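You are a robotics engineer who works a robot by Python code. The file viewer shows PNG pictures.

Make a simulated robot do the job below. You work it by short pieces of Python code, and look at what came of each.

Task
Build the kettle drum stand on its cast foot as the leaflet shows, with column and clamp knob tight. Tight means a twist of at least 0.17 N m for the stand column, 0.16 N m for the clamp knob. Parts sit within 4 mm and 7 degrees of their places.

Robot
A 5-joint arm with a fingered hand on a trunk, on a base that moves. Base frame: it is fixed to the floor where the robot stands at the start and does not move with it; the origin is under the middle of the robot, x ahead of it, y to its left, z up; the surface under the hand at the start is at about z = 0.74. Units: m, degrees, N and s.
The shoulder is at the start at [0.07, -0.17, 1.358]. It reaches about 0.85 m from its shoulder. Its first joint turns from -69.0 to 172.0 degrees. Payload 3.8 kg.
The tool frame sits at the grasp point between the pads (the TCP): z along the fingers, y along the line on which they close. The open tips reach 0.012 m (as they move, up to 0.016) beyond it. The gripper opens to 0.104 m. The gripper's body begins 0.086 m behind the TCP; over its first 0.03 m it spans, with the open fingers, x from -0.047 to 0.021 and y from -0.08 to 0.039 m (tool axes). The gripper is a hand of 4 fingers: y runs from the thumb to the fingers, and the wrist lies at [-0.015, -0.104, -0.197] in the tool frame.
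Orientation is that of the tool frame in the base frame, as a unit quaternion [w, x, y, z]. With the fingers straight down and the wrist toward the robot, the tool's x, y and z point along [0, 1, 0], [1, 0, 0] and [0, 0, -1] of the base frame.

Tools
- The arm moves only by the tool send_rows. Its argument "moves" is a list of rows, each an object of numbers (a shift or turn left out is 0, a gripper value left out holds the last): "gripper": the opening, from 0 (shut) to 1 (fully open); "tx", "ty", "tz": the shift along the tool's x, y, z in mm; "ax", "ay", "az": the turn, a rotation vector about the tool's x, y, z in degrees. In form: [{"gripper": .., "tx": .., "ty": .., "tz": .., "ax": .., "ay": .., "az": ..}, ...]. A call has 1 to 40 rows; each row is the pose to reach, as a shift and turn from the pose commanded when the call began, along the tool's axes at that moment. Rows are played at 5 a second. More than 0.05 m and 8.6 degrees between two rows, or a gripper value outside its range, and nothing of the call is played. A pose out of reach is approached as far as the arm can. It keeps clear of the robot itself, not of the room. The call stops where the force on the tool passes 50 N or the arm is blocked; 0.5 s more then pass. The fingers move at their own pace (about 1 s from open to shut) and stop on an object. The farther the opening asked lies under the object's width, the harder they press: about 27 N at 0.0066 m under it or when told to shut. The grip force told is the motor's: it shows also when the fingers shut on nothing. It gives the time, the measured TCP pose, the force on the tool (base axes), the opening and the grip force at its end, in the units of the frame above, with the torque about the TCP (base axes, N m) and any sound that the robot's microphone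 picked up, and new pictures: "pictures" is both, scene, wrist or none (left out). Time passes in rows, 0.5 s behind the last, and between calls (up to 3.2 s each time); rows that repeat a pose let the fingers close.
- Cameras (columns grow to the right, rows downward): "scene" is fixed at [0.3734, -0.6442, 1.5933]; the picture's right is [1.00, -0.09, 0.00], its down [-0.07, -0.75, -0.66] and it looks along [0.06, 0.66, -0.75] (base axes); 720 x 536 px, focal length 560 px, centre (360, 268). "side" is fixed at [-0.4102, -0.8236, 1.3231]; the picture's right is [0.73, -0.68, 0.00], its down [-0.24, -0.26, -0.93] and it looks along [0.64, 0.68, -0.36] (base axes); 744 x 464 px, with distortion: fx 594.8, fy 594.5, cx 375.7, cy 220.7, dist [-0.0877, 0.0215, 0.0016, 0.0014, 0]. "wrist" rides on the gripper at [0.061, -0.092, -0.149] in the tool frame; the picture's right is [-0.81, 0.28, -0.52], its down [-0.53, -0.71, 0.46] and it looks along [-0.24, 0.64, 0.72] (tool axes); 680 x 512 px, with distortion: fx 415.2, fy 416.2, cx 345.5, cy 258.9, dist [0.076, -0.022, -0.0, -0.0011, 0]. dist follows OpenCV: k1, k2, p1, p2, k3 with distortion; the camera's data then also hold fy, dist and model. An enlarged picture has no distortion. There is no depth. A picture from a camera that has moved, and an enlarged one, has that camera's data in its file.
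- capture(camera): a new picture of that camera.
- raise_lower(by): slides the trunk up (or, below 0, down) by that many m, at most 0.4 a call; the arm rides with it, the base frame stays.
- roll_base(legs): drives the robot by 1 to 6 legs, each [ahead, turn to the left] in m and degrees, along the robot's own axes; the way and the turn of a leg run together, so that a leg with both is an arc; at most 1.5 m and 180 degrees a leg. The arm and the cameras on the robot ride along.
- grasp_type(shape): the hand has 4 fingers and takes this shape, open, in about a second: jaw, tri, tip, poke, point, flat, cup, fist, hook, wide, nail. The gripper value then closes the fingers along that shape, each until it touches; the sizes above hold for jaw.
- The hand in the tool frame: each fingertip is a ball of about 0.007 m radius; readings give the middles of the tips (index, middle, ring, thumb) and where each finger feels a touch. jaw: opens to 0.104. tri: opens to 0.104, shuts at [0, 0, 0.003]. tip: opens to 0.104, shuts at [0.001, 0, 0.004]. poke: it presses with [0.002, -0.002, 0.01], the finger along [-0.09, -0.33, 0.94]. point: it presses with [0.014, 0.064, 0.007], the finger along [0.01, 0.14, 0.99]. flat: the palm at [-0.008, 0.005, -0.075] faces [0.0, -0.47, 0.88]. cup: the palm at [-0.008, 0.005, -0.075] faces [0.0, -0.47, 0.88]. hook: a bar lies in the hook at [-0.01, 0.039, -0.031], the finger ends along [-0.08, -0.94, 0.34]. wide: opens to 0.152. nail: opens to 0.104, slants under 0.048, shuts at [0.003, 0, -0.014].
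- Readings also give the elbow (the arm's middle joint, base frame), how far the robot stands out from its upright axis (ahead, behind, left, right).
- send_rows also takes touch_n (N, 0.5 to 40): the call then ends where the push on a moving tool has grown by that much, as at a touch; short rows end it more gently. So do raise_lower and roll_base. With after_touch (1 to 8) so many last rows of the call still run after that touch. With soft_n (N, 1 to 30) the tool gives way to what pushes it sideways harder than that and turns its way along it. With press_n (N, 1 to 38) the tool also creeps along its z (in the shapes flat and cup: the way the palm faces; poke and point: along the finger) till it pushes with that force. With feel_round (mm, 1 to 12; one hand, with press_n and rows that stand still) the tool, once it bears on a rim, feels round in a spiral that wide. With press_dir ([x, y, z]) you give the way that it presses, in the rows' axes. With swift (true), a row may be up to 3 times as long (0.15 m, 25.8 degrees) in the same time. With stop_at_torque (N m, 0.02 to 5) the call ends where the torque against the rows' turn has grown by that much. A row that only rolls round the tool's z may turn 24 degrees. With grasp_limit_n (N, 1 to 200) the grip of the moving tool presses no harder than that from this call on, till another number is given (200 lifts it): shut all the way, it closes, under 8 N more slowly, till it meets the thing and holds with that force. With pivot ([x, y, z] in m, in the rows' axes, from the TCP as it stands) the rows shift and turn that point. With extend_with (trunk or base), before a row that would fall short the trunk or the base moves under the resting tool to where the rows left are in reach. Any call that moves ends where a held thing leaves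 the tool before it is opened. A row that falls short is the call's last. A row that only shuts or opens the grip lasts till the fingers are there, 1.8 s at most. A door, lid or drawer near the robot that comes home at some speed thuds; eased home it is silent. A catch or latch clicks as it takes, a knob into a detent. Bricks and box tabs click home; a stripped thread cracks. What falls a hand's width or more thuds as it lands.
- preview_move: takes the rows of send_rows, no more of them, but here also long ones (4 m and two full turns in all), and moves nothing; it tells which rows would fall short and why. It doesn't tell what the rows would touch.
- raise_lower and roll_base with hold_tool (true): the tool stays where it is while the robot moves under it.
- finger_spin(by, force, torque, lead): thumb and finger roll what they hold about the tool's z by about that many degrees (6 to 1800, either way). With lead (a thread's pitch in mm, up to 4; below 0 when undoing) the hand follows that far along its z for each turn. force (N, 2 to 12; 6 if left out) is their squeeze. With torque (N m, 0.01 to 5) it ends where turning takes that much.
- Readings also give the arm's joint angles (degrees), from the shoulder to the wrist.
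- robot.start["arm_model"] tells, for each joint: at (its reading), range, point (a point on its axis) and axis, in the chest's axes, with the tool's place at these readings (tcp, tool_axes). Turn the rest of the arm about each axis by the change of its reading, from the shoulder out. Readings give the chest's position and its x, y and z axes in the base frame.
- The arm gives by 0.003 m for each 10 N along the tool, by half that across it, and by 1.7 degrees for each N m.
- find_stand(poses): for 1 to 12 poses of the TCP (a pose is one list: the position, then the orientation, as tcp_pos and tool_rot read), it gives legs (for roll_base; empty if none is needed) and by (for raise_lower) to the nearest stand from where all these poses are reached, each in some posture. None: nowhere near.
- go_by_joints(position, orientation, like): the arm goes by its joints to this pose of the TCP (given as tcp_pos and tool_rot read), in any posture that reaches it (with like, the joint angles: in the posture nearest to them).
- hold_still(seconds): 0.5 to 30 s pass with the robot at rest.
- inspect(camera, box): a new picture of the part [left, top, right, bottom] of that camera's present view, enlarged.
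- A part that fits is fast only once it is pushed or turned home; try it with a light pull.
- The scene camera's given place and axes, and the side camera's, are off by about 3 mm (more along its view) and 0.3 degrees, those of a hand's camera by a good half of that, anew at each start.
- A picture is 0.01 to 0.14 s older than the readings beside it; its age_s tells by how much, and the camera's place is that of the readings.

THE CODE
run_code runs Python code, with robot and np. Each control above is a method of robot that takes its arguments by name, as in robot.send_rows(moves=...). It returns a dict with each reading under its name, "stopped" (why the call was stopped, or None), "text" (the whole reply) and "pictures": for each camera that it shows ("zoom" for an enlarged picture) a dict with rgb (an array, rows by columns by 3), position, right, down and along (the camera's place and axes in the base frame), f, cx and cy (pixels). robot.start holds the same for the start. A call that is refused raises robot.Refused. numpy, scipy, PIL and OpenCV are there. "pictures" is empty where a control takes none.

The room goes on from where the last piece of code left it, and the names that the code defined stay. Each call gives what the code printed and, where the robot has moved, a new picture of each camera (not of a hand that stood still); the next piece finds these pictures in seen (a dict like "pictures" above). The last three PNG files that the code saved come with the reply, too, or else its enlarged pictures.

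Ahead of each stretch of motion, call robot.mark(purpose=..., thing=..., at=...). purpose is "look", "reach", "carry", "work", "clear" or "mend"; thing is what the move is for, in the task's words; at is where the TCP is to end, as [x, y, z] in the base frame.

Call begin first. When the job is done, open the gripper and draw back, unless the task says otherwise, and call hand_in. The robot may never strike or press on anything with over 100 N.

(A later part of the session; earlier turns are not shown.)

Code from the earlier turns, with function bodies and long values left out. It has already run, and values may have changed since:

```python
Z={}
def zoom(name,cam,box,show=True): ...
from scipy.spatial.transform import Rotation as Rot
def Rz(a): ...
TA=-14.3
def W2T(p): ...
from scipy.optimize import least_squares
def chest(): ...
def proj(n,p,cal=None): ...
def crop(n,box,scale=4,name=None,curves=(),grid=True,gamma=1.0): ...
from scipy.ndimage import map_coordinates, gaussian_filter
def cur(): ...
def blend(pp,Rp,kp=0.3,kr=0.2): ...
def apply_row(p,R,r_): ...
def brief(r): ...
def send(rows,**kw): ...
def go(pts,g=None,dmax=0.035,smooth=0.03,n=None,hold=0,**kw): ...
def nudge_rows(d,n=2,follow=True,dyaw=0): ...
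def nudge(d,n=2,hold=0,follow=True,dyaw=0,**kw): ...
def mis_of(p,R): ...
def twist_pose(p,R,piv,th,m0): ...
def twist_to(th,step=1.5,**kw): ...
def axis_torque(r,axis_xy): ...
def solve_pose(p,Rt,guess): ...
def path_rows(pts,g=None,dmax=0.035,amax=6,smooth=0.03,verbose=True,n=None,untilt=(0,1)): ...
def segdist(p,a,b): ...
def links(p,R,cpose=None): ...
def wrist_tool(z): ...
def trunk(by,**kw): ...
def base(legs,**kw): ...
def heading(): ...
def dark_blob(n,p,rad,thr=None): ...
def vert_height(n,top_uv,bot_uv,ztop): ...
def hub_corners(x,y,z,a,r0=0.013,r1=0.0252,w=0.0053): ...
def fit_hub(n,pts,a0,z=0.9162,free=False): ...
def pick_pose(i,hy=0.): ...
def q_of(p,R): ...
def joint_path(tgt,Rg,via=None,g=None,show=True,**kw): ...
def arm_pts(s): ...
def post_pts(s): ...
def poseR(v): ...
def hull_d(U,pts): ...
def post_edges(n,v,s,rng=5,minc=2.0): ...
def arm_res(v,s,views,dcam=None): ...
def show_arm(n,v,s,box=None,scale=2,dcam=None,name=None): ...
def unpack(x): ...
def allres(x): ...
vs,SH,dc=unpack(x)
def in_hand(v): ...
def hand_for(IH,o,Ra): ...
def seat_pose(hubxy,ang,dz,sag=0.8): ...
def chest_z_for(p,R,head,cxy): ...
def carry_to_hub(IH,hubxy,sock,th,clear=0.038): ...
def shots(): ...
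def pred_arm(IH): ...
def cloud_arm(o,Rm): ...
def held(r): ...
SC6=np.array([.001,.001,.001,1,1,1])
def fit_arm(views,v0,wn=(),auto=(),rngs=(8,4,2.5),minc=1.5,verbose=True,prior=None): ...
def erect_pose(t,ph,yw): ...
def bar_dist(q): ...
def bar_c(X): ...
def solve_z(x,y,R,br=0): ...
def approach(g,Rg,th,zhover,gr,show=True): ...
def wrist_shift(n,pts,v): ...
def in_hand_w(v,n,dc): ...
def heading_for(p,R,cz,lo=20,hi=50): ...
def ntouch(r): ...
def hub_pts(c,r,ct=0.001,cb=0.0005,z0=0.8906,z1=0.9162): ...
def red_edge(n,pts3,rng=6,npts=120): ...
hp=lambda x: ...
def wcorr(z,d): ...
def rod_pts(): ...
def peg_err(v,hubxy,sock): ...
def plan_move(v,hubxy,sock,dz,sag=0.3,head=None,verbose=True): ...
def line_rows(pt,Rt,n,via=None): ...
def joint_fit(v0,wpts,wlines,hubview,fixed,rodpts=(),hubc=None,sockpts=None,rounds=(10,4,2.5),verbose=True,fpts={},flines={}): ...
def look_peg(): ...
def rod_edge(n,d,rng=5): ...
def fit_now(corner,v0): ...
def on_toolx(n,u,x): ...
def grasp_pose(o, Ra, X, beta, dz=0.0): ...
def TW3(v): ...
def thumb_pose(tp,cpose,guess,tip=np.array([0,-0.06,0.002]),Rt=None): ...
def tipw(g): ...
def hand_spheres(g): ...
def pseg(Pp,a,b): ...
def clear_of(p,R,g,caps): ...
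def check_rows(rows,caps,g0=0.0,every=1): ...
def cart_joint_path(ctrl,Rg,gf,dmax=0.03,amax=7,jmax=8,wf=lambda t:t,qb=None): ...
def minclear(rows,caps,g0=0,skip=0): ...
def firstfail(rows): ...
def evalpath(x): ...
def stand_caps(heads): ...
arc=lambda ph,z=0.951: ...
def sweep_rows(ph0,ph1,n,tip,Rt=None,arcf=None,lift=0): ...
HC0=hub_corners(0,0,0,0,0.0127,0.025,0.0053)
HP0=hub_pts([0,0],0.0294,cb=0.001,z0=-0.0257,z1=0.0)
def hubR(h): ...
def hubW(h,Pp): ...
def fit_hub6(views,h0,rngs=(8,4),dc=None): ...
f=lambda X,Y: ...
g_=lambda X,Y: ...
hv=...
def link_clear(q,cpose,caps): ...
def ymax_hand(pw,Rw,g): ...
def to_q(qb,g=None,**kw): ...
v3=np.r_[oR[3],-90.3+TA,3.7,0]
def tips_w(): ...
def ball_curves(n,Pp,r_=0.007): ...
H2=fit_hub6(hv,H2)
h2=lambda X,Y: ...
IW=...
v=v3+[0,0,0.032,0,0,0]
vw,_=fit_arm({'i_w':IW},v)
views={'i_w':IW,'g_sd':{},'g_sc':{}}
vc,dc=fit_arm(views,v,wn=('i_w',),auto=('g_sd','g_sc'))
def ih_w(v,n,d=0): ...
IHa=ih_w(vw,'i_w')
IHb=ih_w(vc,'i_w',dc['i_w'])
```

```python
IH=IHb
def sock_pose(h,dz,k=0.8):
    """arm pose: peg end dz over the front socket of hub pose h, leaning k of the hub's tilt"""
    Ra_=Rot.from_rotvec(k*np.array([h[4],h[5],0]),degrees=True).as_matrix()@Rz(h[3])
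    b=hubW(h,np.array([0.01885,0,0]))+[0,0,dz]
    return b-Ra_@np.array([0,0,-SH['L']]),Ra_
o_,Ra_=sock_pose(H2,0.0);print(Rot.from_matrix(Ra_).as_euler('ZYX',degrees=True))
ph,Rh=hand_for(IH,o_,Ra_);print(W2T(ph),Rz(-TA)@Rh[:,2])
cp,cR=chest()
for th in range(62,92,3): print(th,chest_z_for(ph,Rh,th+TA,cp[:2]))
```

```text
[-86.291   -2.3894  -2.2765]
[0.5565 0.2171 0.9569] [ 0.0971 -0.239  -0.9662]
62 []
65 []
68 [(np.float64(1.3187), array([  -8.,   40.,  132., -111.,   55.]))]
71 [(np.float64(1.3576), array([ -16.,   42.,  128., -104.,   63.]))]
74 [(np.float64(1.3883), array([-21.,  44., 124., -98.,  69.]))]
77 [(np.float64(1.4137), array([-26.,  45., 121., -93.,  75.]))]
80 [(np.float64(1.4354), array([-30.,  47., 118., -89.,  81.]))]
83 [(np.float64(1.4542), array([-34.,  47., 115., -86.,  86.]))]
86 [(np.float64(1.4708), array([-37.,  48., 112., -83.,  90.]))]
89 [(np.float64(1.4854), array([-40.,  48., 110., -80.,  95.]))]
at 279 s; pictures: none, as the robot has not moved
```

```python
def carry(ph,Rh,th,clear=0.036,caps=None):
    cp,cR=chest();cz=chest_z_for(ph,Rh,th+TA,cp[:2])[0][0]
    rel=Rz(-(th+TA))@(ph-np.r_[cp[:2],cz]);Rrel=Rz(-(th+TA))@Rh
    by=cz+clear-cp[2];print('trunk by',by)
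    if abs(by)>0.003: trunk(by)
    cp,cR=chest()
    rows=joint_path(cp+cR@rel,cR@Rrel,show=False,dmax=0.03,jmax=6)
    p,R=cur();low=[]
    for x_ in rows:
        pp,Rp=apply_row(p,R,x_);b=pp+Rp@(IH[0]+IH[1]@np.array([0,0,-SH['L']]));po=pp+Rp@(IH[0]+IH[1]@np.array([0.0896,0,0.005]))
        low.append(min(min(pseg(np.array([b,po]),a_,b_))-r_-0.01 for a_,b_,r_ in caps))
    print('min clear of load',min(low),'hand',minclear(rows,caps,0.05),len(rows))
    if min(low)<0.015: return
    r=send(rows)
    if r and not r['stopped'] and r['grip_width']>0.008:
        r=base([[0,th+TA-heading()]])
    return cz
cz=carry(ph,Rh,78,caps=stand_caps([48]))
zoom('j_w','wrist',[120,230,360,411])
```

```text
trunk by 0.041200000000000125
t 279.9 stopped: None | tcp [0.6623 0.3251 0.8556] yaw -14.3 z-axis [-0.043 -0.152 -0.987] F [-0.6, 0.1, -0.1] T [-0.02, 0.05, 0.02] w 0.0107 gf 11.9
    fingertips: [[0.008, 0.0097, 0.0034], [-0.0094, 0.0102, 0.0027], [-0.0257, -0.0039, -0.0661], [-0.0002, -0.0104, 0.0018]]
    touch: [[0.0078, 0.0046, 0.003], [-0.0089, 0.0051, 0.0023], -, [0.0002, -0.0048, 0.0018]]
    joint angles: [7.3, 36.2, 0.0, 50.5, 0.0, -71.8, 91.4]
min clear of load 0.07998144426197153 hand (np.float64(80.6), 5, 11) 15
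t 283.4 stopped: None | tcp [0.5178 0.2935 0.9939] yaw 29.8 z-axis [ 0.142 -0.213 -0.967] F [-0.5, 0.1, 0.3] T [0.02, 0.01, -0.01] w 0.0099 gf 11.5
    fingertips: [[0.0086, 0.0093, 0.0024], [-0.0078, 0.0093, 0.0023], [-0.0257, -0.0039, -0.0661], [-0.0002, -0.0104, 0.0018]]
    touch: [[0.0077, 0.0048, 0.0032], [-0.0082, 0.0051, 0.0023], -, [0.0001, -0.0048, 0.0022]]
    joint angles: [-27.4, 45.9, 0.0, 119.8, 0.0, -91.8, 77.1]
t 285.2 stopped: None | tcp [0.5933 0.0799 0.9943] yaw 4.7 z-axis [ 0.039 -0.25  -0.968] F [-0.2, 0.0, -0.4] T [0.03, -0.01, -0.02] w 0.0098 gf 12.1
    fingertips: [[0.0086, 0.0093, 0.0024], [-0.0078, 0.0093, 0.0023], [-0.0257, -0.0039, -0.0661], [-0.0002, -0.0104, 0.0018]]
    touch: [[0.0086, 0.0056, 0.0027], [-0.0083, 0.0056, 0.003], -, [0.0, -0.0051, 0.0018]]
    joint angles: [-27.7, 46.1, 0.0, 119.8, 0.0, -91.5, 77.4]
chest [0.0736 0.0193 1.4584] heading(table) 78.80093683913624
at 285 s; pictures: scene, wrist, side, j_w.png
```

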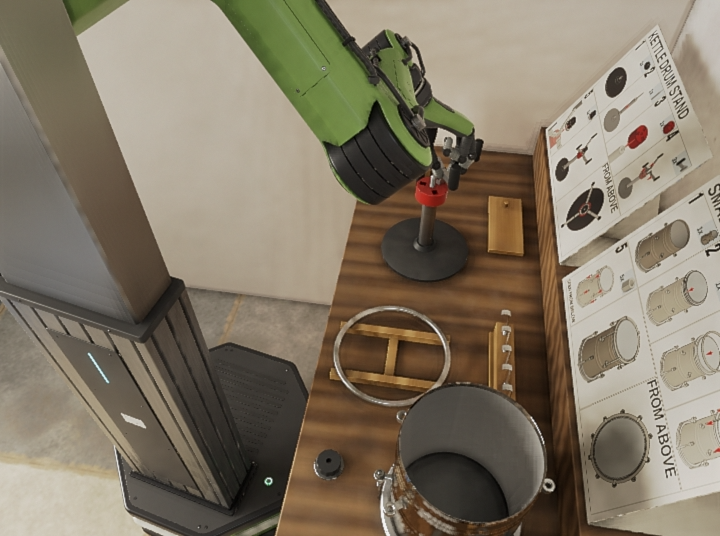

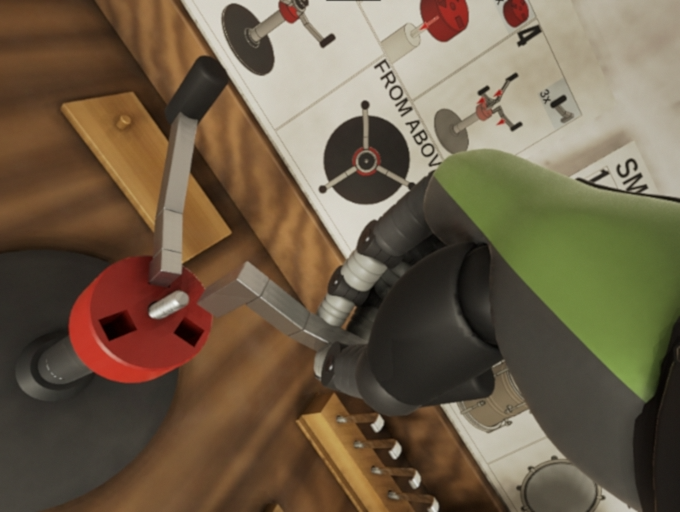

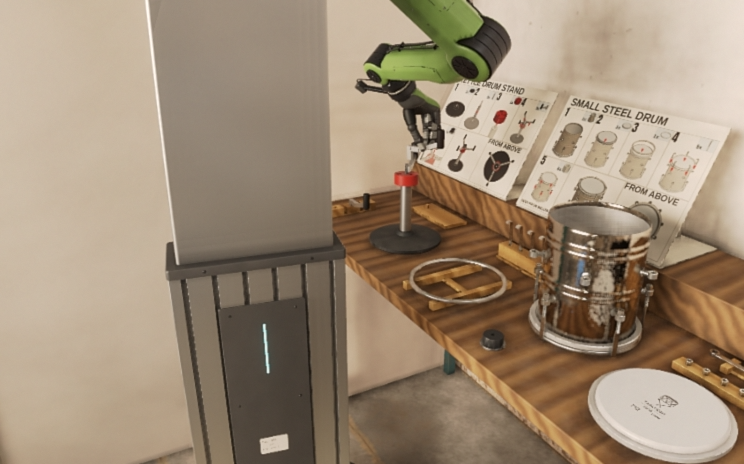

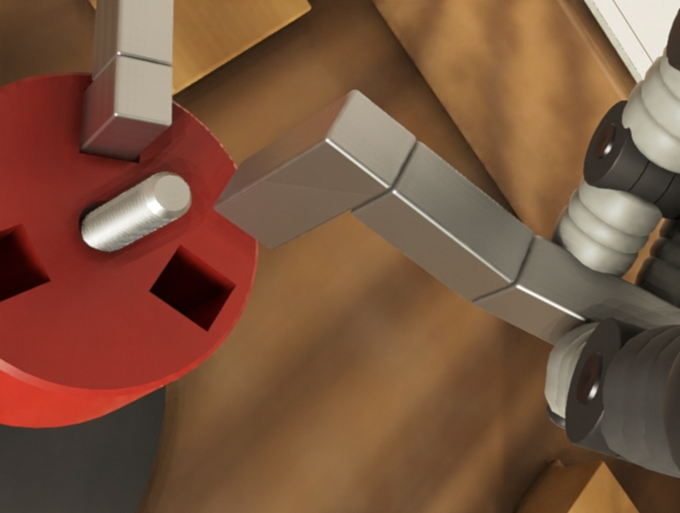

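```python
def sock_edges(z,h,socks,rng,skip=()):
    im=z['rgb'].astype(float);Rr=gaussian_filter(im[...,0],0.6);Gg=gaussian_filter(im[...,1],0.6);U=proj(z,hubW(h,HC0));out=[];ss=np.arange(-rng,rng+.01,0.2)
    for k in socks:
        c=U[4*k:4*k+4].mean(0)
        for i in range(4):
            a,b=4*k+i,4*k+(i+1)%4;t=U[b]-U[a];L=np.linalg.norm(t);t/=L;nn=np.array([t[1],-t[0]]);nn*=np.sign(nn@((U[a]+U[b])/2-c))
            for s_ in np.linspace(0.2,0.8,5):
                xy=U[a]+s_*L*t+ss[:,None]*nn
                if xy.min()<2 or xy[:,0].max()>im.shape[1]-3 or xy[:,1].max()>im.shape[0]-3: continue
                pr=map_coordinates(Rr,[xy[:,1],xy[:,0]],order=1);pg=map_coordinates(Gg,[xy[:,1],xy[:,0]],order=1)
                if (pg/np.maximum(pr,1)).max()>0.5: continue
                gr=np.gradient(pr,0.2);j=np.argmax(gr)
                if gr[j]>9 and 1<j<len(ss)-2:
                    w=np.clip(gr[max(0,j-8):j+9]-0.4*gr[j],0,None);out.append((a,b,(xy[max(0,j-8):j+9]*w[:,None]).sum(0)/w.sum()))
    return out
def line_res(U,E):
    o=[]
    for a,b,u in E:
        t=U[b]-U[a];t=t/np.linalg.norm(t);d=u-U[a];o.append(d[0]*t[1]-d[1]*t[0])
    return np.array(o)
def look3():
    zoom('i_w','wrist',[185,245,345,365],False);zoom('k_w','wrist',KBOX,False);zoom('h_sc','scene',[390,130,510,219],False);zoom('h_sd','side',[350,125,474,202],False)
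def fit_all(h0,v0,socks=(0,2),fpts={},rounds=(9,4,2.5),show=True,fixed=('h_sc','h_sd'),usearm=True):
    x=np.r_[h0/SC6,v0/SC6,np.zeros(6)];D={}
    def cams(y): return {'k_w':wcorr(Z['k_w'],y[12:]),**{n:Z[n] for n in fixed}}
    def res(y):
        h=y[:6]*SC6;v=y[6:12]*SC6;out=[y[12:15]/1.5,y[15:]/0.3];C_=cams(y)
        Z['_t']=wcorr(Z['i_w'],y[12:]);out.append(arm_res(v,SH,{'_t':IW}))
        for n,z in C_.items():
            w=0.3 if n=='k_w' else 0.6
            if len(D.get(('s',n),[])): out.append(line_res(proj(z,hubW(h,HC0)),D['s',n])*w)
            if len(D.get(('r',n),[])): out.append(hull_d(proj(z,hubW(h,HP0)),D['r',n])*w*0.5)
            if n!='k_w' and len(D.get(('p',n),[])): out.append(arm_res(v,SH,{n:dict(post=D['p',n],pts=fpts.get(n,{}))})*0.7)
        return np.concatenate(out)
    for rng in rounds:
        h=x[:6]*SC6;v=x[6:12]*SC6
        for n,z in cams(x).items():
            k=2 if n=='k_w' else 1;Z['_h']=z
            D['s',n]=sock_edges(z,h,socks,rng*k*(0.6 if n!='k_w' else 1));D['r',n]=red_edge('_h',hubW(h,HP0),rng*k)
            if n!='k_w': D['p',n]=post_edges(n,v,SH,rng,1.5)
        so=least_squares(res,x,loss='soft_l1');x=so.x
    h=x[:6]*SC6;v=x[6:12]*SC6
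    print('hub',h[:3].round(4),round(h[3]-TA,2),h[4:].round(2),'| arm',v[:3].round(4),round(v[3]-TA,2),v[4:].round(2),'| wcorr',x[12:].round(2),'rms',np.sqrt(np.mean(so.fun**2)).round(2),{k[0]+k[1]:len(d) for k,d in D.items()})
    e=hubR(h).T@(v[:3]+poseR(v)@np.array([0,0,-SH['L']])-hubW(h,np.array([0.01885,0,0])))
    print('peg end in socket frame (radial, tangential, up) mm',(e*1000).round(2),'angles (heading, sag, roll)',Rot.from_matrix(hubR(h).T@poseR(v)).as_euler('ZYX',degrees=True).round(2))
    if show:
        A=arm_pts(SH);ap=[poseR(v)@A[k]+v[:3] for k in A];Z['k_w2']=wcorr(Z['k_w'],x[12:])
        crop('k_w2',[0,0,680,512],1,curves=[hubW(h,HC0),hubW(h,HP0[192:][::3]),ap],gamma=0.8,grid=False)
        crop('h_sc',[140,130,480,460],3,curves=[hubW(h,HC0),ap],gamma=0.8);crop('h_sd',[250,60,600,370],3,curves=[hubW(h,HC0),ap],gamma=0.8)
    return h,v,x[12:]
KBOX=[60,240,280,406];look3()
Hn,Vn,dwn=fit_all(H2,pred_arm(IH),rounds=(12,7,4,2.5))
```

```text
hub [0.5888 0.1361 0.9168] -73.13 [-2.52  2.67] | arm [0.5888 0.1268 0.9864] -71.25 [-2.04 -1.35] | wcorr [-2.41  0.08 -1.62  0.26 -0.62 -0.  ] rms 0.39 {'sk_w': 33, 'rk_w': 103, 'sh_sc': 39, 'rh_sc': 90, 'ph_sc': 60, 'sh_sd': 24, 'rh_sd': 45, 'ph_sd': 63}
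peg end in socket frame (radial, tangential, up) mm [-6.83 -2.97 36.31] angles (heading, sag, roll) [1.83 0.27 1.51]
at 285 s; pictures: k_w2_c.png, h_sc_c.png, h_sd_c.png
```

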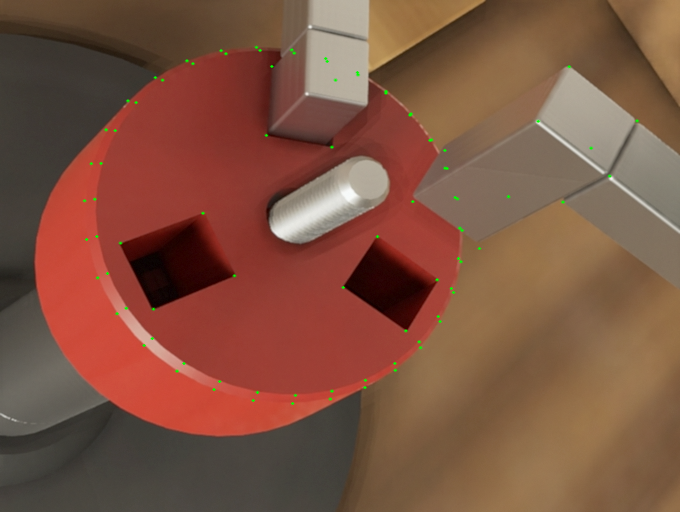

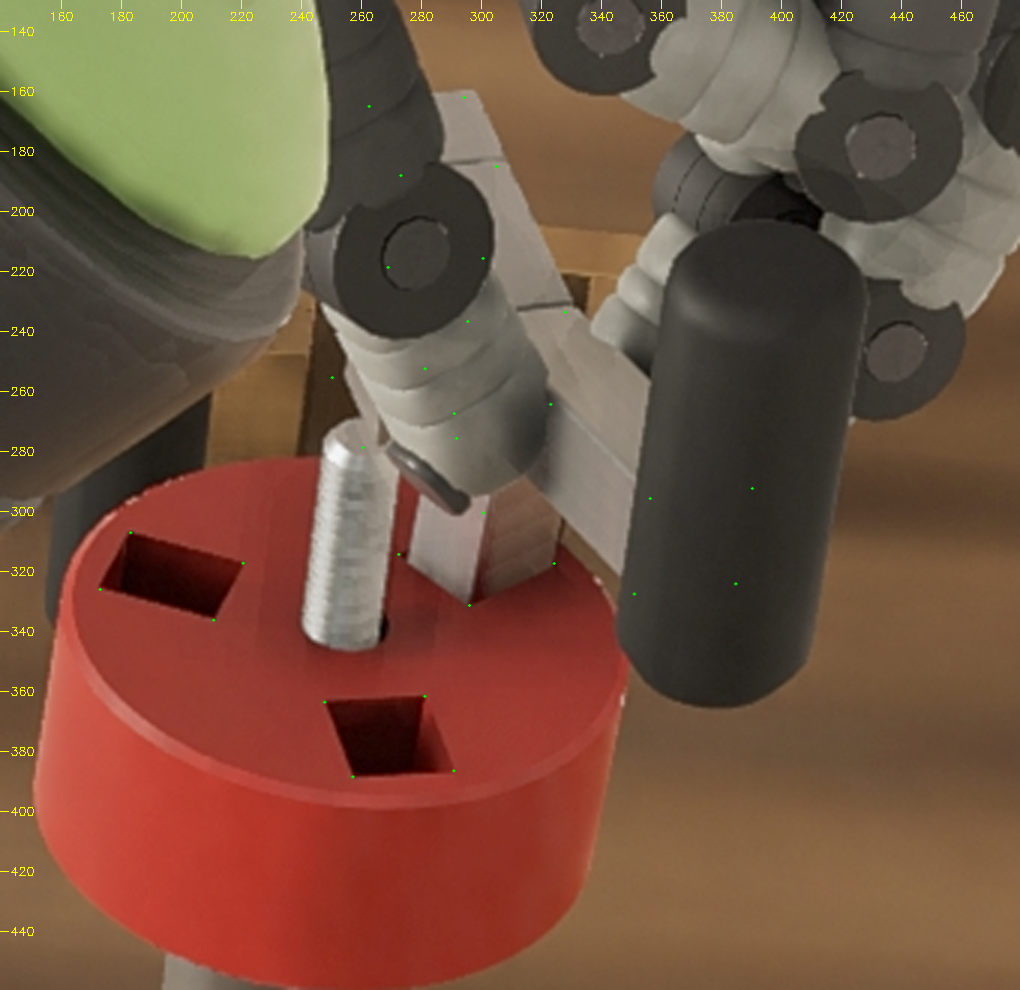

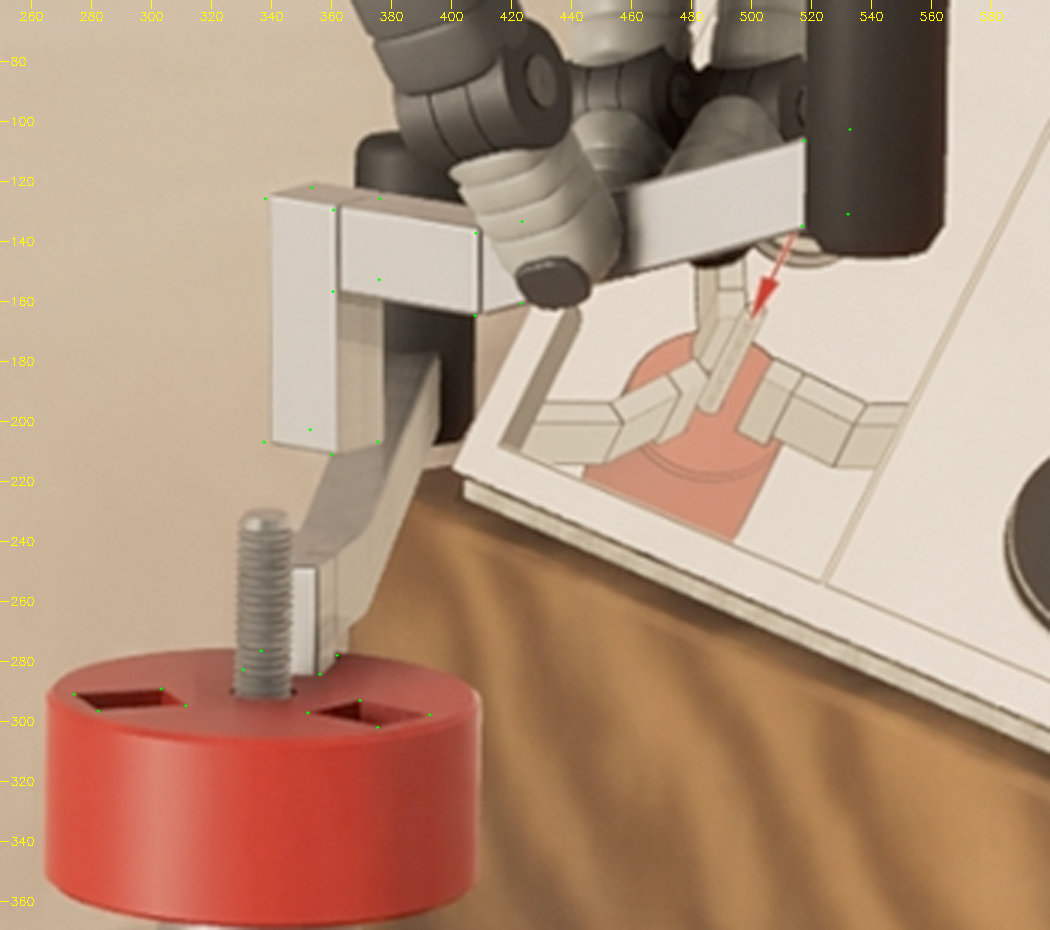

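```python
crop('i_w',[0,0,680,512],2,gamma=0.7)
```

```text
at 285 s; pictures: i_w_c.png
```

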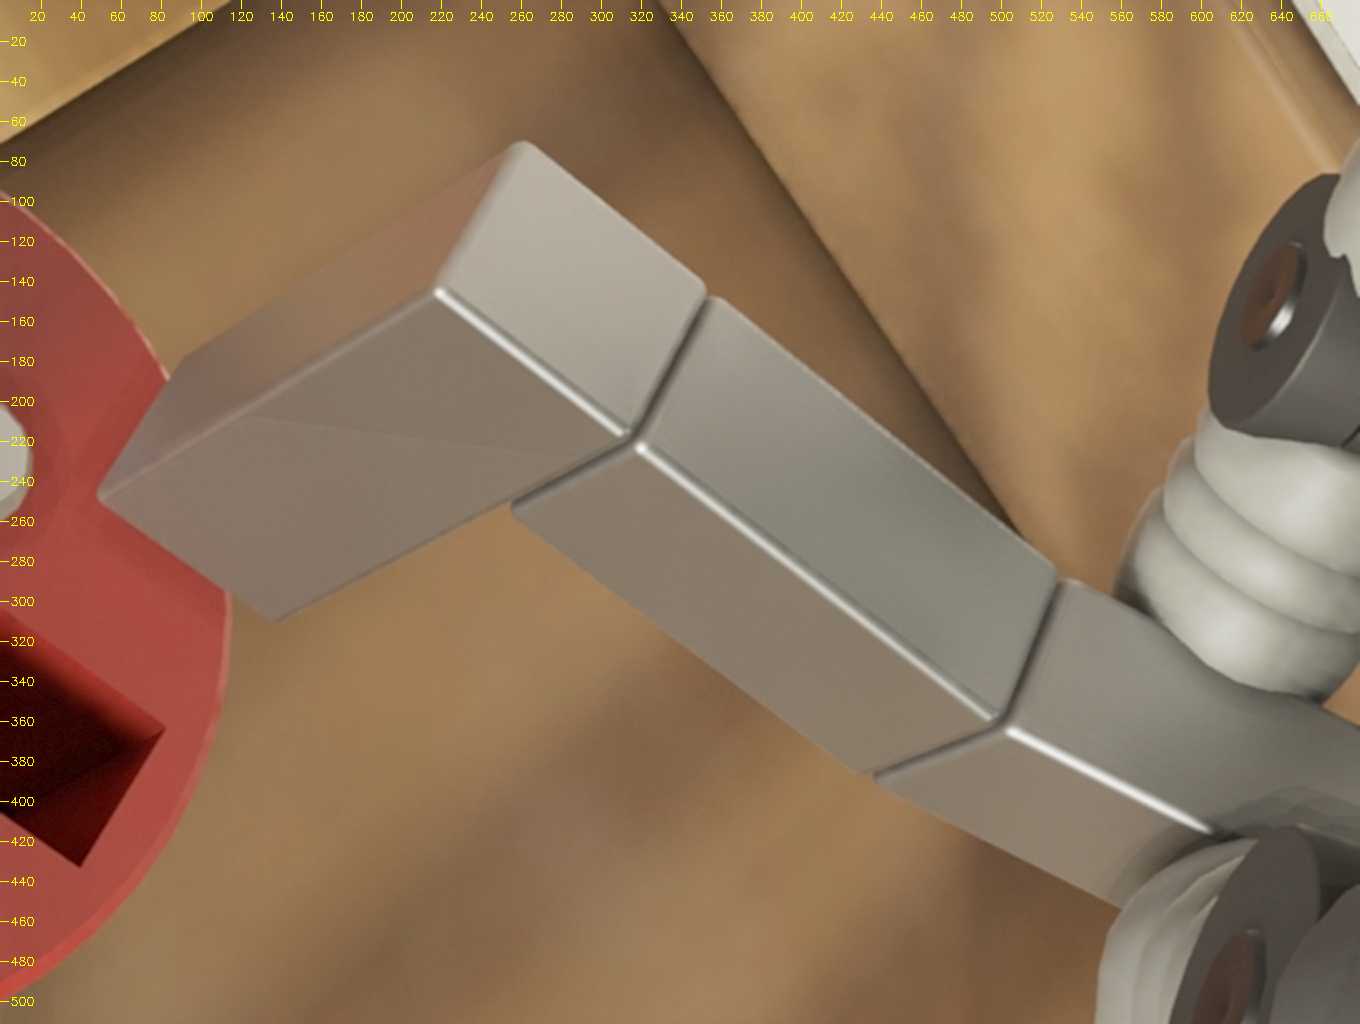

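```python
IW={'pts':{'tbr':h2(523,136),'tbl':h2(433,290),'tsr':h2(710,289),'tsl':h2(632,441),'usl':h2(507,501),'bbl':h2(95,497),'bsl':h2(274,625),'bbr':h2(181,358),'tkr':h2(1062,573),'tkl':h2(1001,724),'ukl':h2(866,776)},
    'lines':[(('ukl','ujl'),h2(1120,907)),(('tkr','tjr'),h2(1358,725)),(('tkl','tjl'),h2(1208,829))]}
Hn,Vn,dwn=fit_all(Hn,Vn,rounds=(5,3,2.5),show=False)
A=arm_pts(SH);print({k:proj(Z['h_sd'],poseR(Vn)@A[k]+Vn[:3]).round(1) for k in('tbl','bbl','bsl','bsr')},'seen bbl (339.8,207) bsl (361.5,210) bsr (377.5,206.5)')
def plan_hover(h,v,dz,k=0.8,keep_trunk=False):
    p,R=cur();ih=(R.T@(v[:3]-p),R.T@poseR(v));cp,cR=chest()
    ph,Rh=hand_for(ih,*sock_pose(h,dz,k))
    cz=chest_z_for(ph,Rh,heading(),cp[:2])[0][0]
    pt=ph+[0,0,cp[2]-cz]
    print('arm shift',((pt-p)*1000).round(1),'rot',Rot.from_matrix(Rh@R.T).as_rotvec(degrees=True).round(2),'then trunk',round(cz-cp[2],4),'mis if no trunk',round(mis_of(ph,Rh)[0],2))
    return pt,Rh,cz-cp[2],ph
pt_,Rt_,byz,ph=plan_hover(Hn,Vn,0.005)
```

```text
hub [0.5888 0.136  0.9169] -73.07 [-2.57  2.93] | arm [0.5891 0.1271 0.987 ] -71.18 [-1.61 -0.54] | wcorr [-0.9   0.34 -0.26  0.17 -0.13  0.  ] rms 0.41 {'sk_w': 32, 'rk_w': 103, 'sh_sc': 39, 'rh_sc': 90, 'ph_sc': 63, 'sh_sd': 21, 'rh_sd': 45, 'ph_sd': 65}
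peg end in socket frame (radial, tangential, up) mm [-7.4  -2.43 36.91] angles (heading, sag, roll) [1.86 0.72 2.59]
{'tbl': array([338. , 124.1]), 'bbl': array([337.8, 204.9]), 'bsl': array([360.4, 209.2]), 'bsr': array([375.7, 204.7])} seen bbl (339.8,207) bsl (361.5,210) bsr (377.5,206.5)
arm shift [  0.7  -8.7 -27.6] rot [-0.45  1.87 -1.91] then trunk -0.0038 mis if no trunk -0.57
at 285 s; pictures: none, as the robot has not moved
```

```python
p,R=cur()
r=send(line_rows(pt_,Rt_,6,via=np.r_[pt_[:2],p[2]-0.004]))
r=trunk(-0.005)
KBOX=[100,225,300,376];look3()
IHn=(R.T@(Vn[:3]-p),R.T@poseR(Vn))
Hn,Vn,dwn=fit_all(Hn,pred_arm(IHn),rounds=(12,7,4,2.5),show=False)
crop('i_w',[0,0,680,512],2,gamma=0.7);crop('h_sd',[320,180,440,320],8,gamma=0.8);crop('h_sc',[220,290,330,410],8,gamma=0.8)
```

```text
t 286.9 stopped: None | tcp [0.5958 0.073  0.968 ] yaw 3.2 z-axis [ 0.    -0.257 -0.966] F [0.5, -0.8, 0.0] T [-0.02, 0.01, 0.01] w 0.0098 gf 11.8
    fingertips: [[0.0086, 0.0093, 0.0024], [-0.0078, 0.0093, 0.0023], [-0.0257, -0.0039, -0.0661], [-0.0002, -0.0104, 0.0018]]
    touch: [[0.0084, 0.0054, 0.0031], [-0.0083, 0.0052, 0.0031], -, [0.0012, -0.0046, 0.0023]]
    joint angles: [-26.8, 43.5, 0.0, 114.7, 0.0, -88.4, 76.5]
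t 287.5 stopped: None | tcp [0.5934 0.0721 0.9617] yaw 3.1 z-axis [-0.002 -0.257 -0.966] F [-0.3, 0.5, -1.1] T [-0.04, -0.01, -0.02] w 0.0098 gf 12.3
    fingertips: [[0.0086, 0.0093, 0.0024], [-0.0078, 0.0093, 0.0023], [-0.0257, -0.0039, -0.0661], [-0.0002, -0.0104, 0.0018]]
    touch: [[0.0078, 0.0047, 0.003], [-0.0075, 0.0052, 0.0033], -, [-0.0001, -0.0056, 0.0022]]
    joint angles: [-26.8, 43.3, 0.0, 114.5, 0.0, -88.1, 76.4]
hub [0.5888 0.1361 0.9168] -72.91 [-2.42  2.92] | arm [0.5913 0.1202 0.9549] -72.88 [-1.76 -2.67] | wcorr [-0.5   1.71 -1.08  0.12 -0.09 -0.05] rms 0.43 {'sk_w': 23, 'rk_w': 59, 'sh_sc': 27, 'rh_sc': 68, 'ph_sc': 64, 'sh_sd': 9, 'rh_sd': 47, 'ph_sd': 61}
peg end in socket frame (radial, tangential, up) mm [-1.6  -0.02  4.71] angles (heading, sag, roll) [0.   0.51 0.37]
at 288 s; pictures: scene, wrist, side, i_w_c.png, h_sd_c.png, h_sc_c.png
```

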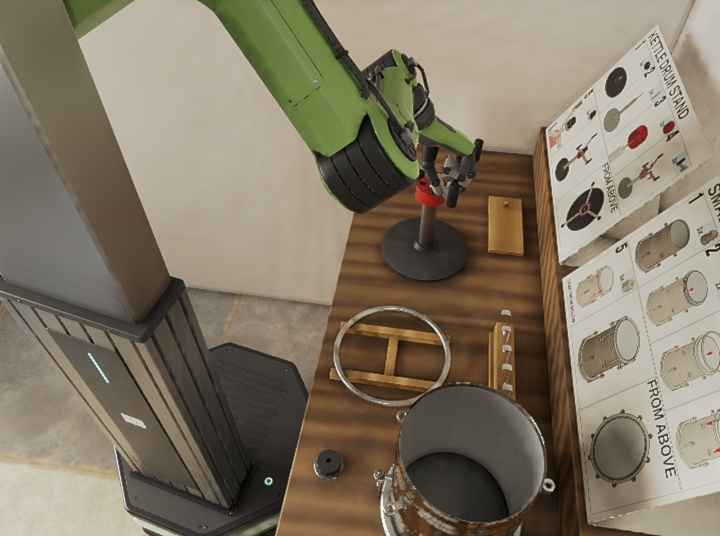

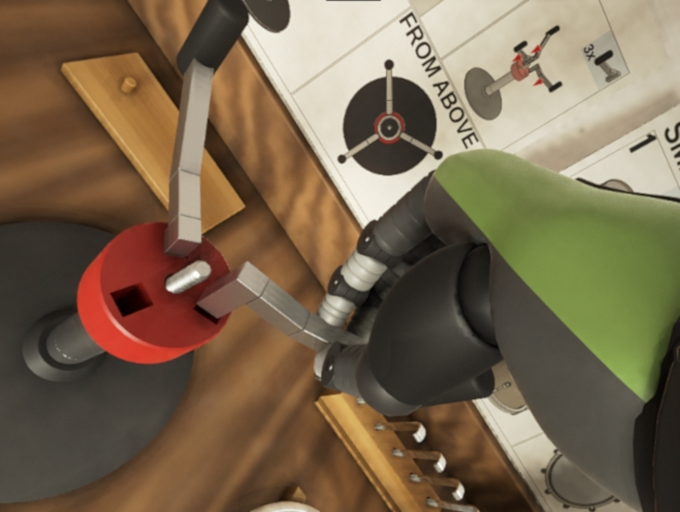

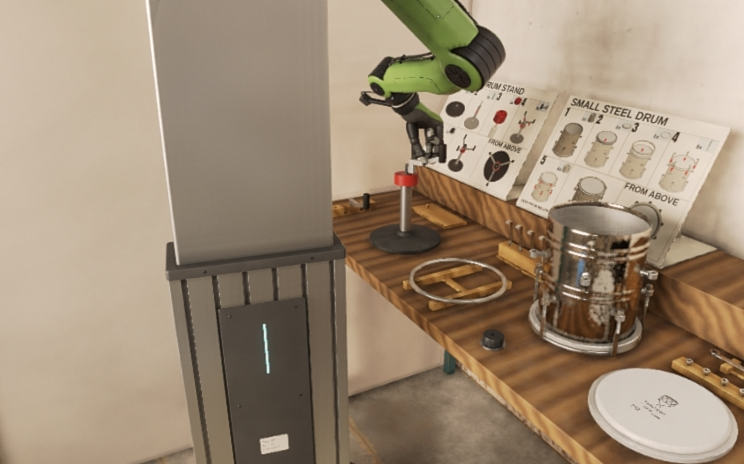

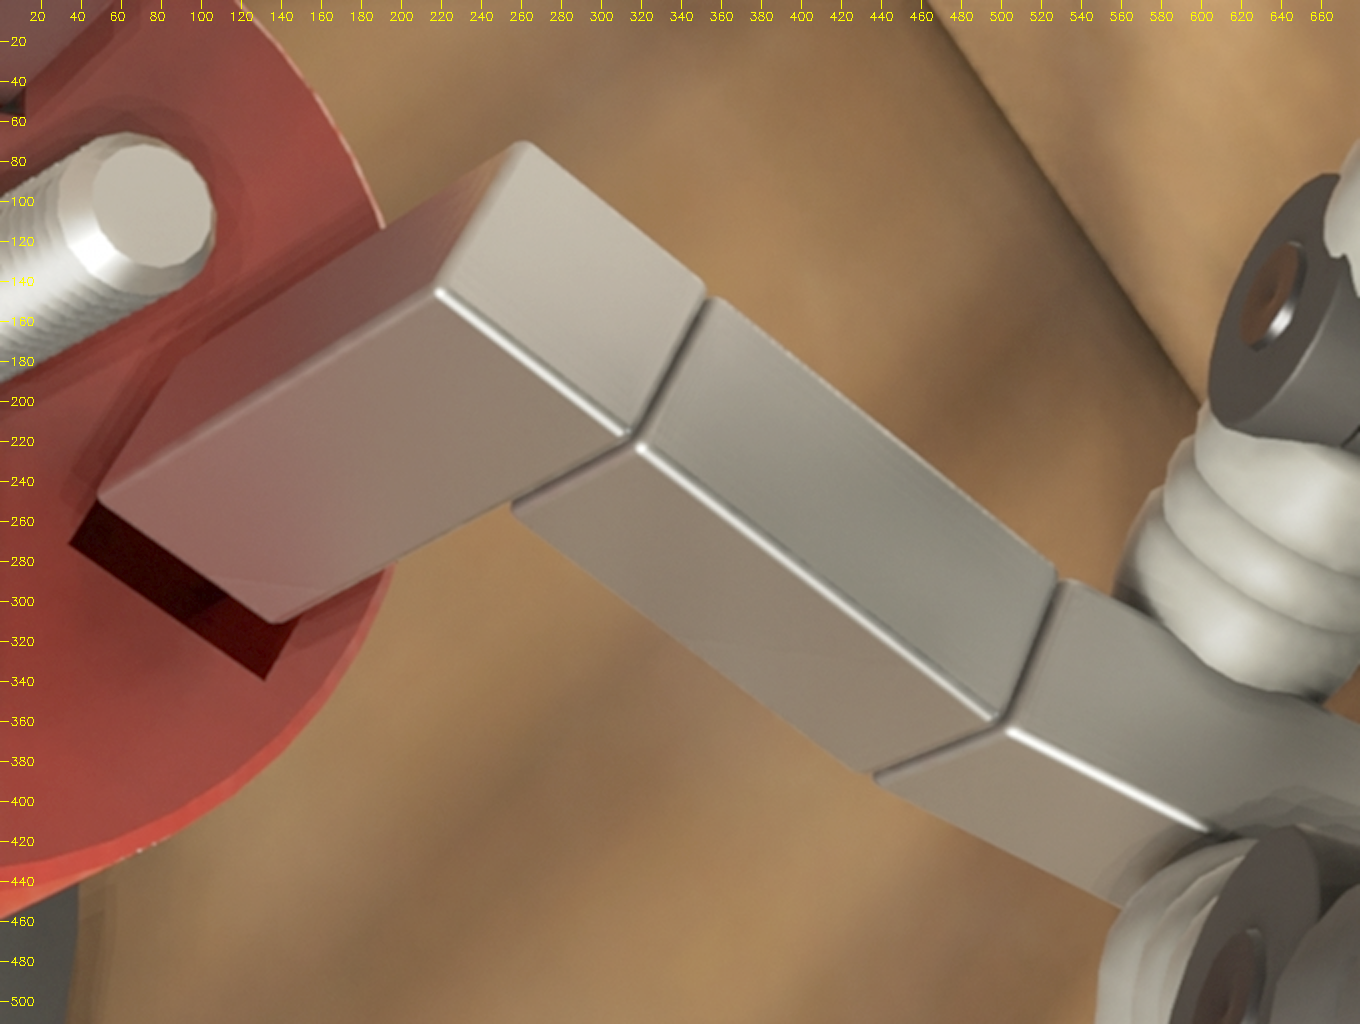

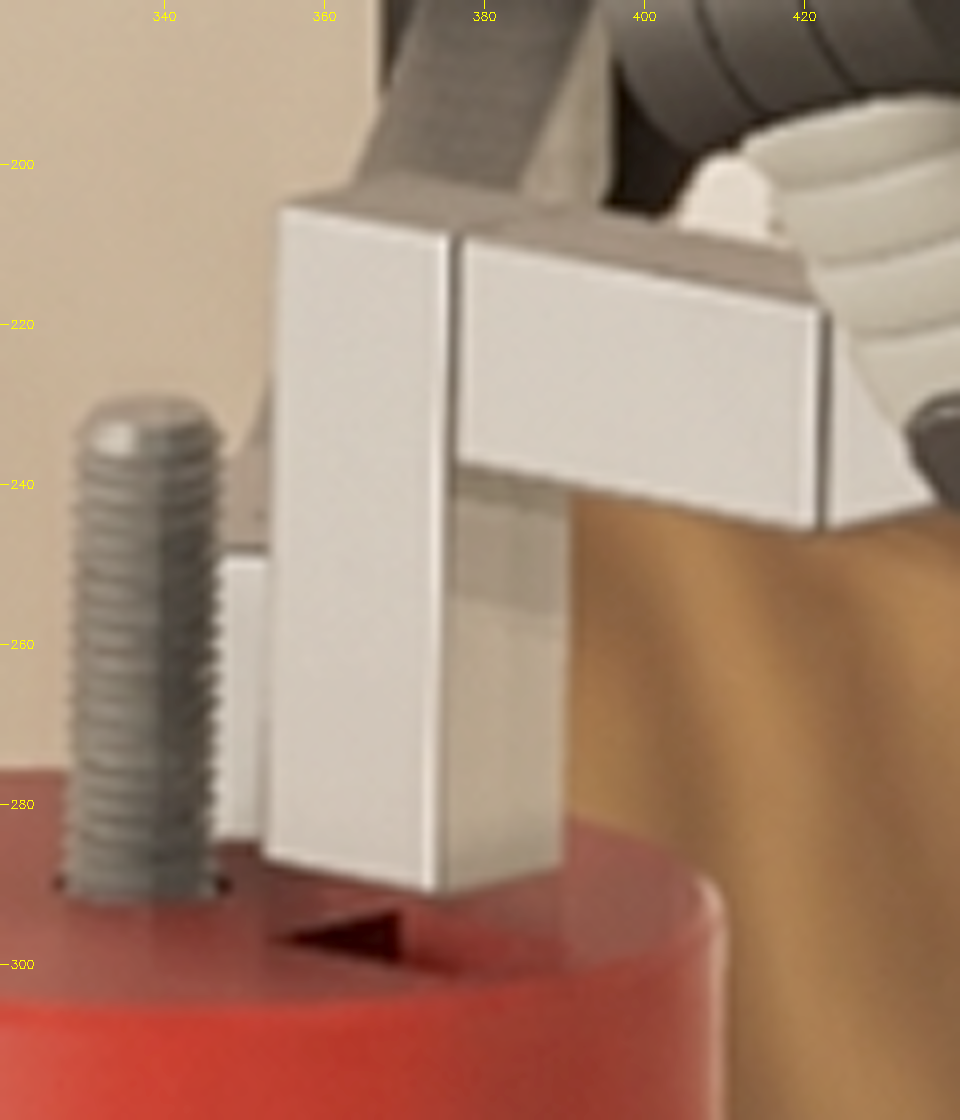

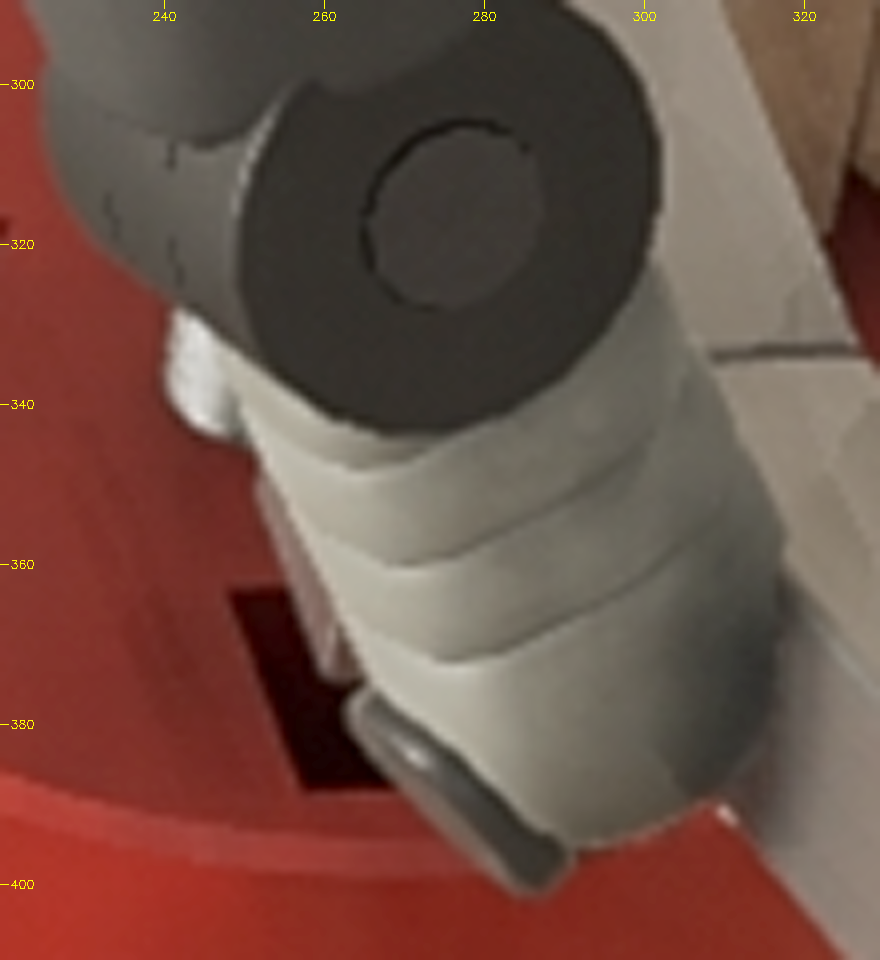

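```python
def cu(l,t,s): return lambda X,Y:np.array([l+(X+0.5)/s-0.5,t+(Y+0.5)/s-0.5])
a_=cu(320,180,8);b_=cu(220,290,8)
FP={'h_sd':{'tbl':a_(280,208),'bbl':a_(266,858),'bsl':a_(440,895),'bsr':a_(563,866),'ukl':a_(822,531)},'h_sc':{'bsl':b_(324,682),'bbl':b_(256,487)}}
Hn,Vn,dwn=fit_all(Hn,Vn,fpts=FP,rounds=(4,2.5),show=False)
for n in FP: print(n,{k:(proj(Z[n],poseR(Vn)@A[k]+Vn[:3])-u).round(1) for k,u in FP[n].items()})
zt=wcorr(Z['i_w'],dwn);U=proj(zt,hubW(Hn,HC0));print(U[:4].round(1),'seen',h2(68,543),h2(264,681))
print({k:(proj(zt,poseR(Vn)@A[k]+Vn[:3])-u).round(1) for k,u in IW['pts'].items()})
pt_,Rt_,byz,ph=plan_hover(Hn,Vn,0.0035)
```

```text
hub [0.5888 0.1359 0.917 ] -72.8 [-2.2   2.97] | arm [0.5916 0.1199 0.9543] -73.11 [-2.13 -2.7 ] | wcorr [-0.1   2.32 -1.76 -0.14 -0.08 -0.19] rms 0.44 {'sk_w': 23, 'rk_w': 51, 'sh_sc': 27, 'rh_sc': 68, 'ph_sc': 63, 'sh_sd': 9, 'rh_sd': 47, 'ph_sd': 61}
peg end in socket frame (radial, tangential, up) mm [-1.37  0.29  4.11] angles (heading, sag, roll) [-0.37 -0.06  0.37]
h_sd {'tbl': array([-0.6,  0.5]), 'bbl': array([-0.6, -0.4]), 'bsl': array([-0.5, -0.4]), 'bsr': array([-0. , -0.6]), 'ukl': array([-0.9,  0.4])}
h_sc {'bsl': array([ 0.2, -0.2]), 'bbl': array([-0.1,  0.6])}
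[[ 32.9 271.6]
 [128.7 338.1]
 [172.5 260.2]
 [ 81.4 194.1]] seen [ 33.75 271.25] [131.75 340.25]
{'tbr': array([0.3, 0.9]), 'tbl': array([ 1.1, -0.7]), 'tsr': array([-0.4, -0.7]), 'tsl': array([-0.7, -0.5]), 'usl': array([-1.7,  2.9]), 'bbl': array([-0.2, -0.1]), 'bsl': array([1.3, 0.7]), 'bbr': array([ 1.9, -1.3]), 'tkr': array([-0.3, -0.6]), 'tkl': array([-0.4,  1.3]), 'ukl': array([-0.1,  1.6])}
arm shift [-0.3 -1.9 -0.4] rot [ 0.51 -0.21  0.36] then trunk -0.0005 mis if no trunk -0.05
at 288 s; pictures: none, as the robot has not moved
```

```python
def perr(h,v):
    e=v[:3]+poseR(v)@np.array([0,0,-SH['L']])-hubW(h,np.array([0.01885,0,0]));print('peg end - socket mouth, world mm',(e*1000).round(2));return e
e=perr(Hn,Vn);p,R=cur();IHn=(R.T@(Vn[:3]-p),R.T@poseR(Vn))
r=nudge([-e[0],-e[1],-0.0008],n=1,follow=False)
look3()
Hn,Vn,dwn=fit_all(Hn,Vn+np.r_[-e[0],-e[1],-0.0008,0,0,0],rounds=(7,4,2.5),show=False);perr(Hn,Vn)
crop('i_w',[0,120,300,400],4,gamma=0.7);crop('h_sd',[320,180,440,320],8,gamma=0.8);crop('h_sc',[220,290,330,410],8,gamma=0.8)
```

```text
peg end - socket mouth, world mm [0.43 1.54 4.04]
t 288.2 stopped: None | tcp [0.592  0.0699 0.9623] yaw 3.1 z-axis [-0.002 -0.257 -0.966] F [-0.4, 0.3, -1.2] T [-0.01, 0.04, 0.03] w 0.0098 gf 12.1
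    fingertips: [[0.0086, 0.0093, 0.0024], [-0.0078, 0.0093, 0.0023], [-0.0257, -0.0039, -0.0661], [-0.0002, -0.0104, 0.0018]]
    touch: [[0.0078, 0.0047, 0.0035], [-0.0077, 0.005, 0.003], -, [-0.0002, -0.0045, 0.0027]]
    joint angles: [-27.2, 43.5, 0.0, 114.5, 0.0, -87.8, 76.7]
hub [0.5888 0.136  0.9169] -72.92 [-2.23  2.93] | arm [0.5912 0.1184 0.9543] -72.92 [-1.84 -2.6 ] | wcorr [-0.6   0.63 -0.47  0.09 -0.18 -0.07] rms 0.44 {'sk_w': 27, 'rk_w': 55, 'sh_sc': 25, 'rh_sc': 67, 'ph_sc': 62, 'sh_sd': 8, 'rh_sd': 47, 'ph_sd': 63}
peg end in socket frame (radial, tangential, up) mm [ 0.05 -0.1   4.03] angles (heading, sag, roll) [-0.04  0.25  0.42]
peg end - socket mouth, world mm [0.11 0.1  4.03]
at 288 s; pictures: scene, wrist, side, i_w_c.png, h_sd_c.png, h_sc_c.png
```

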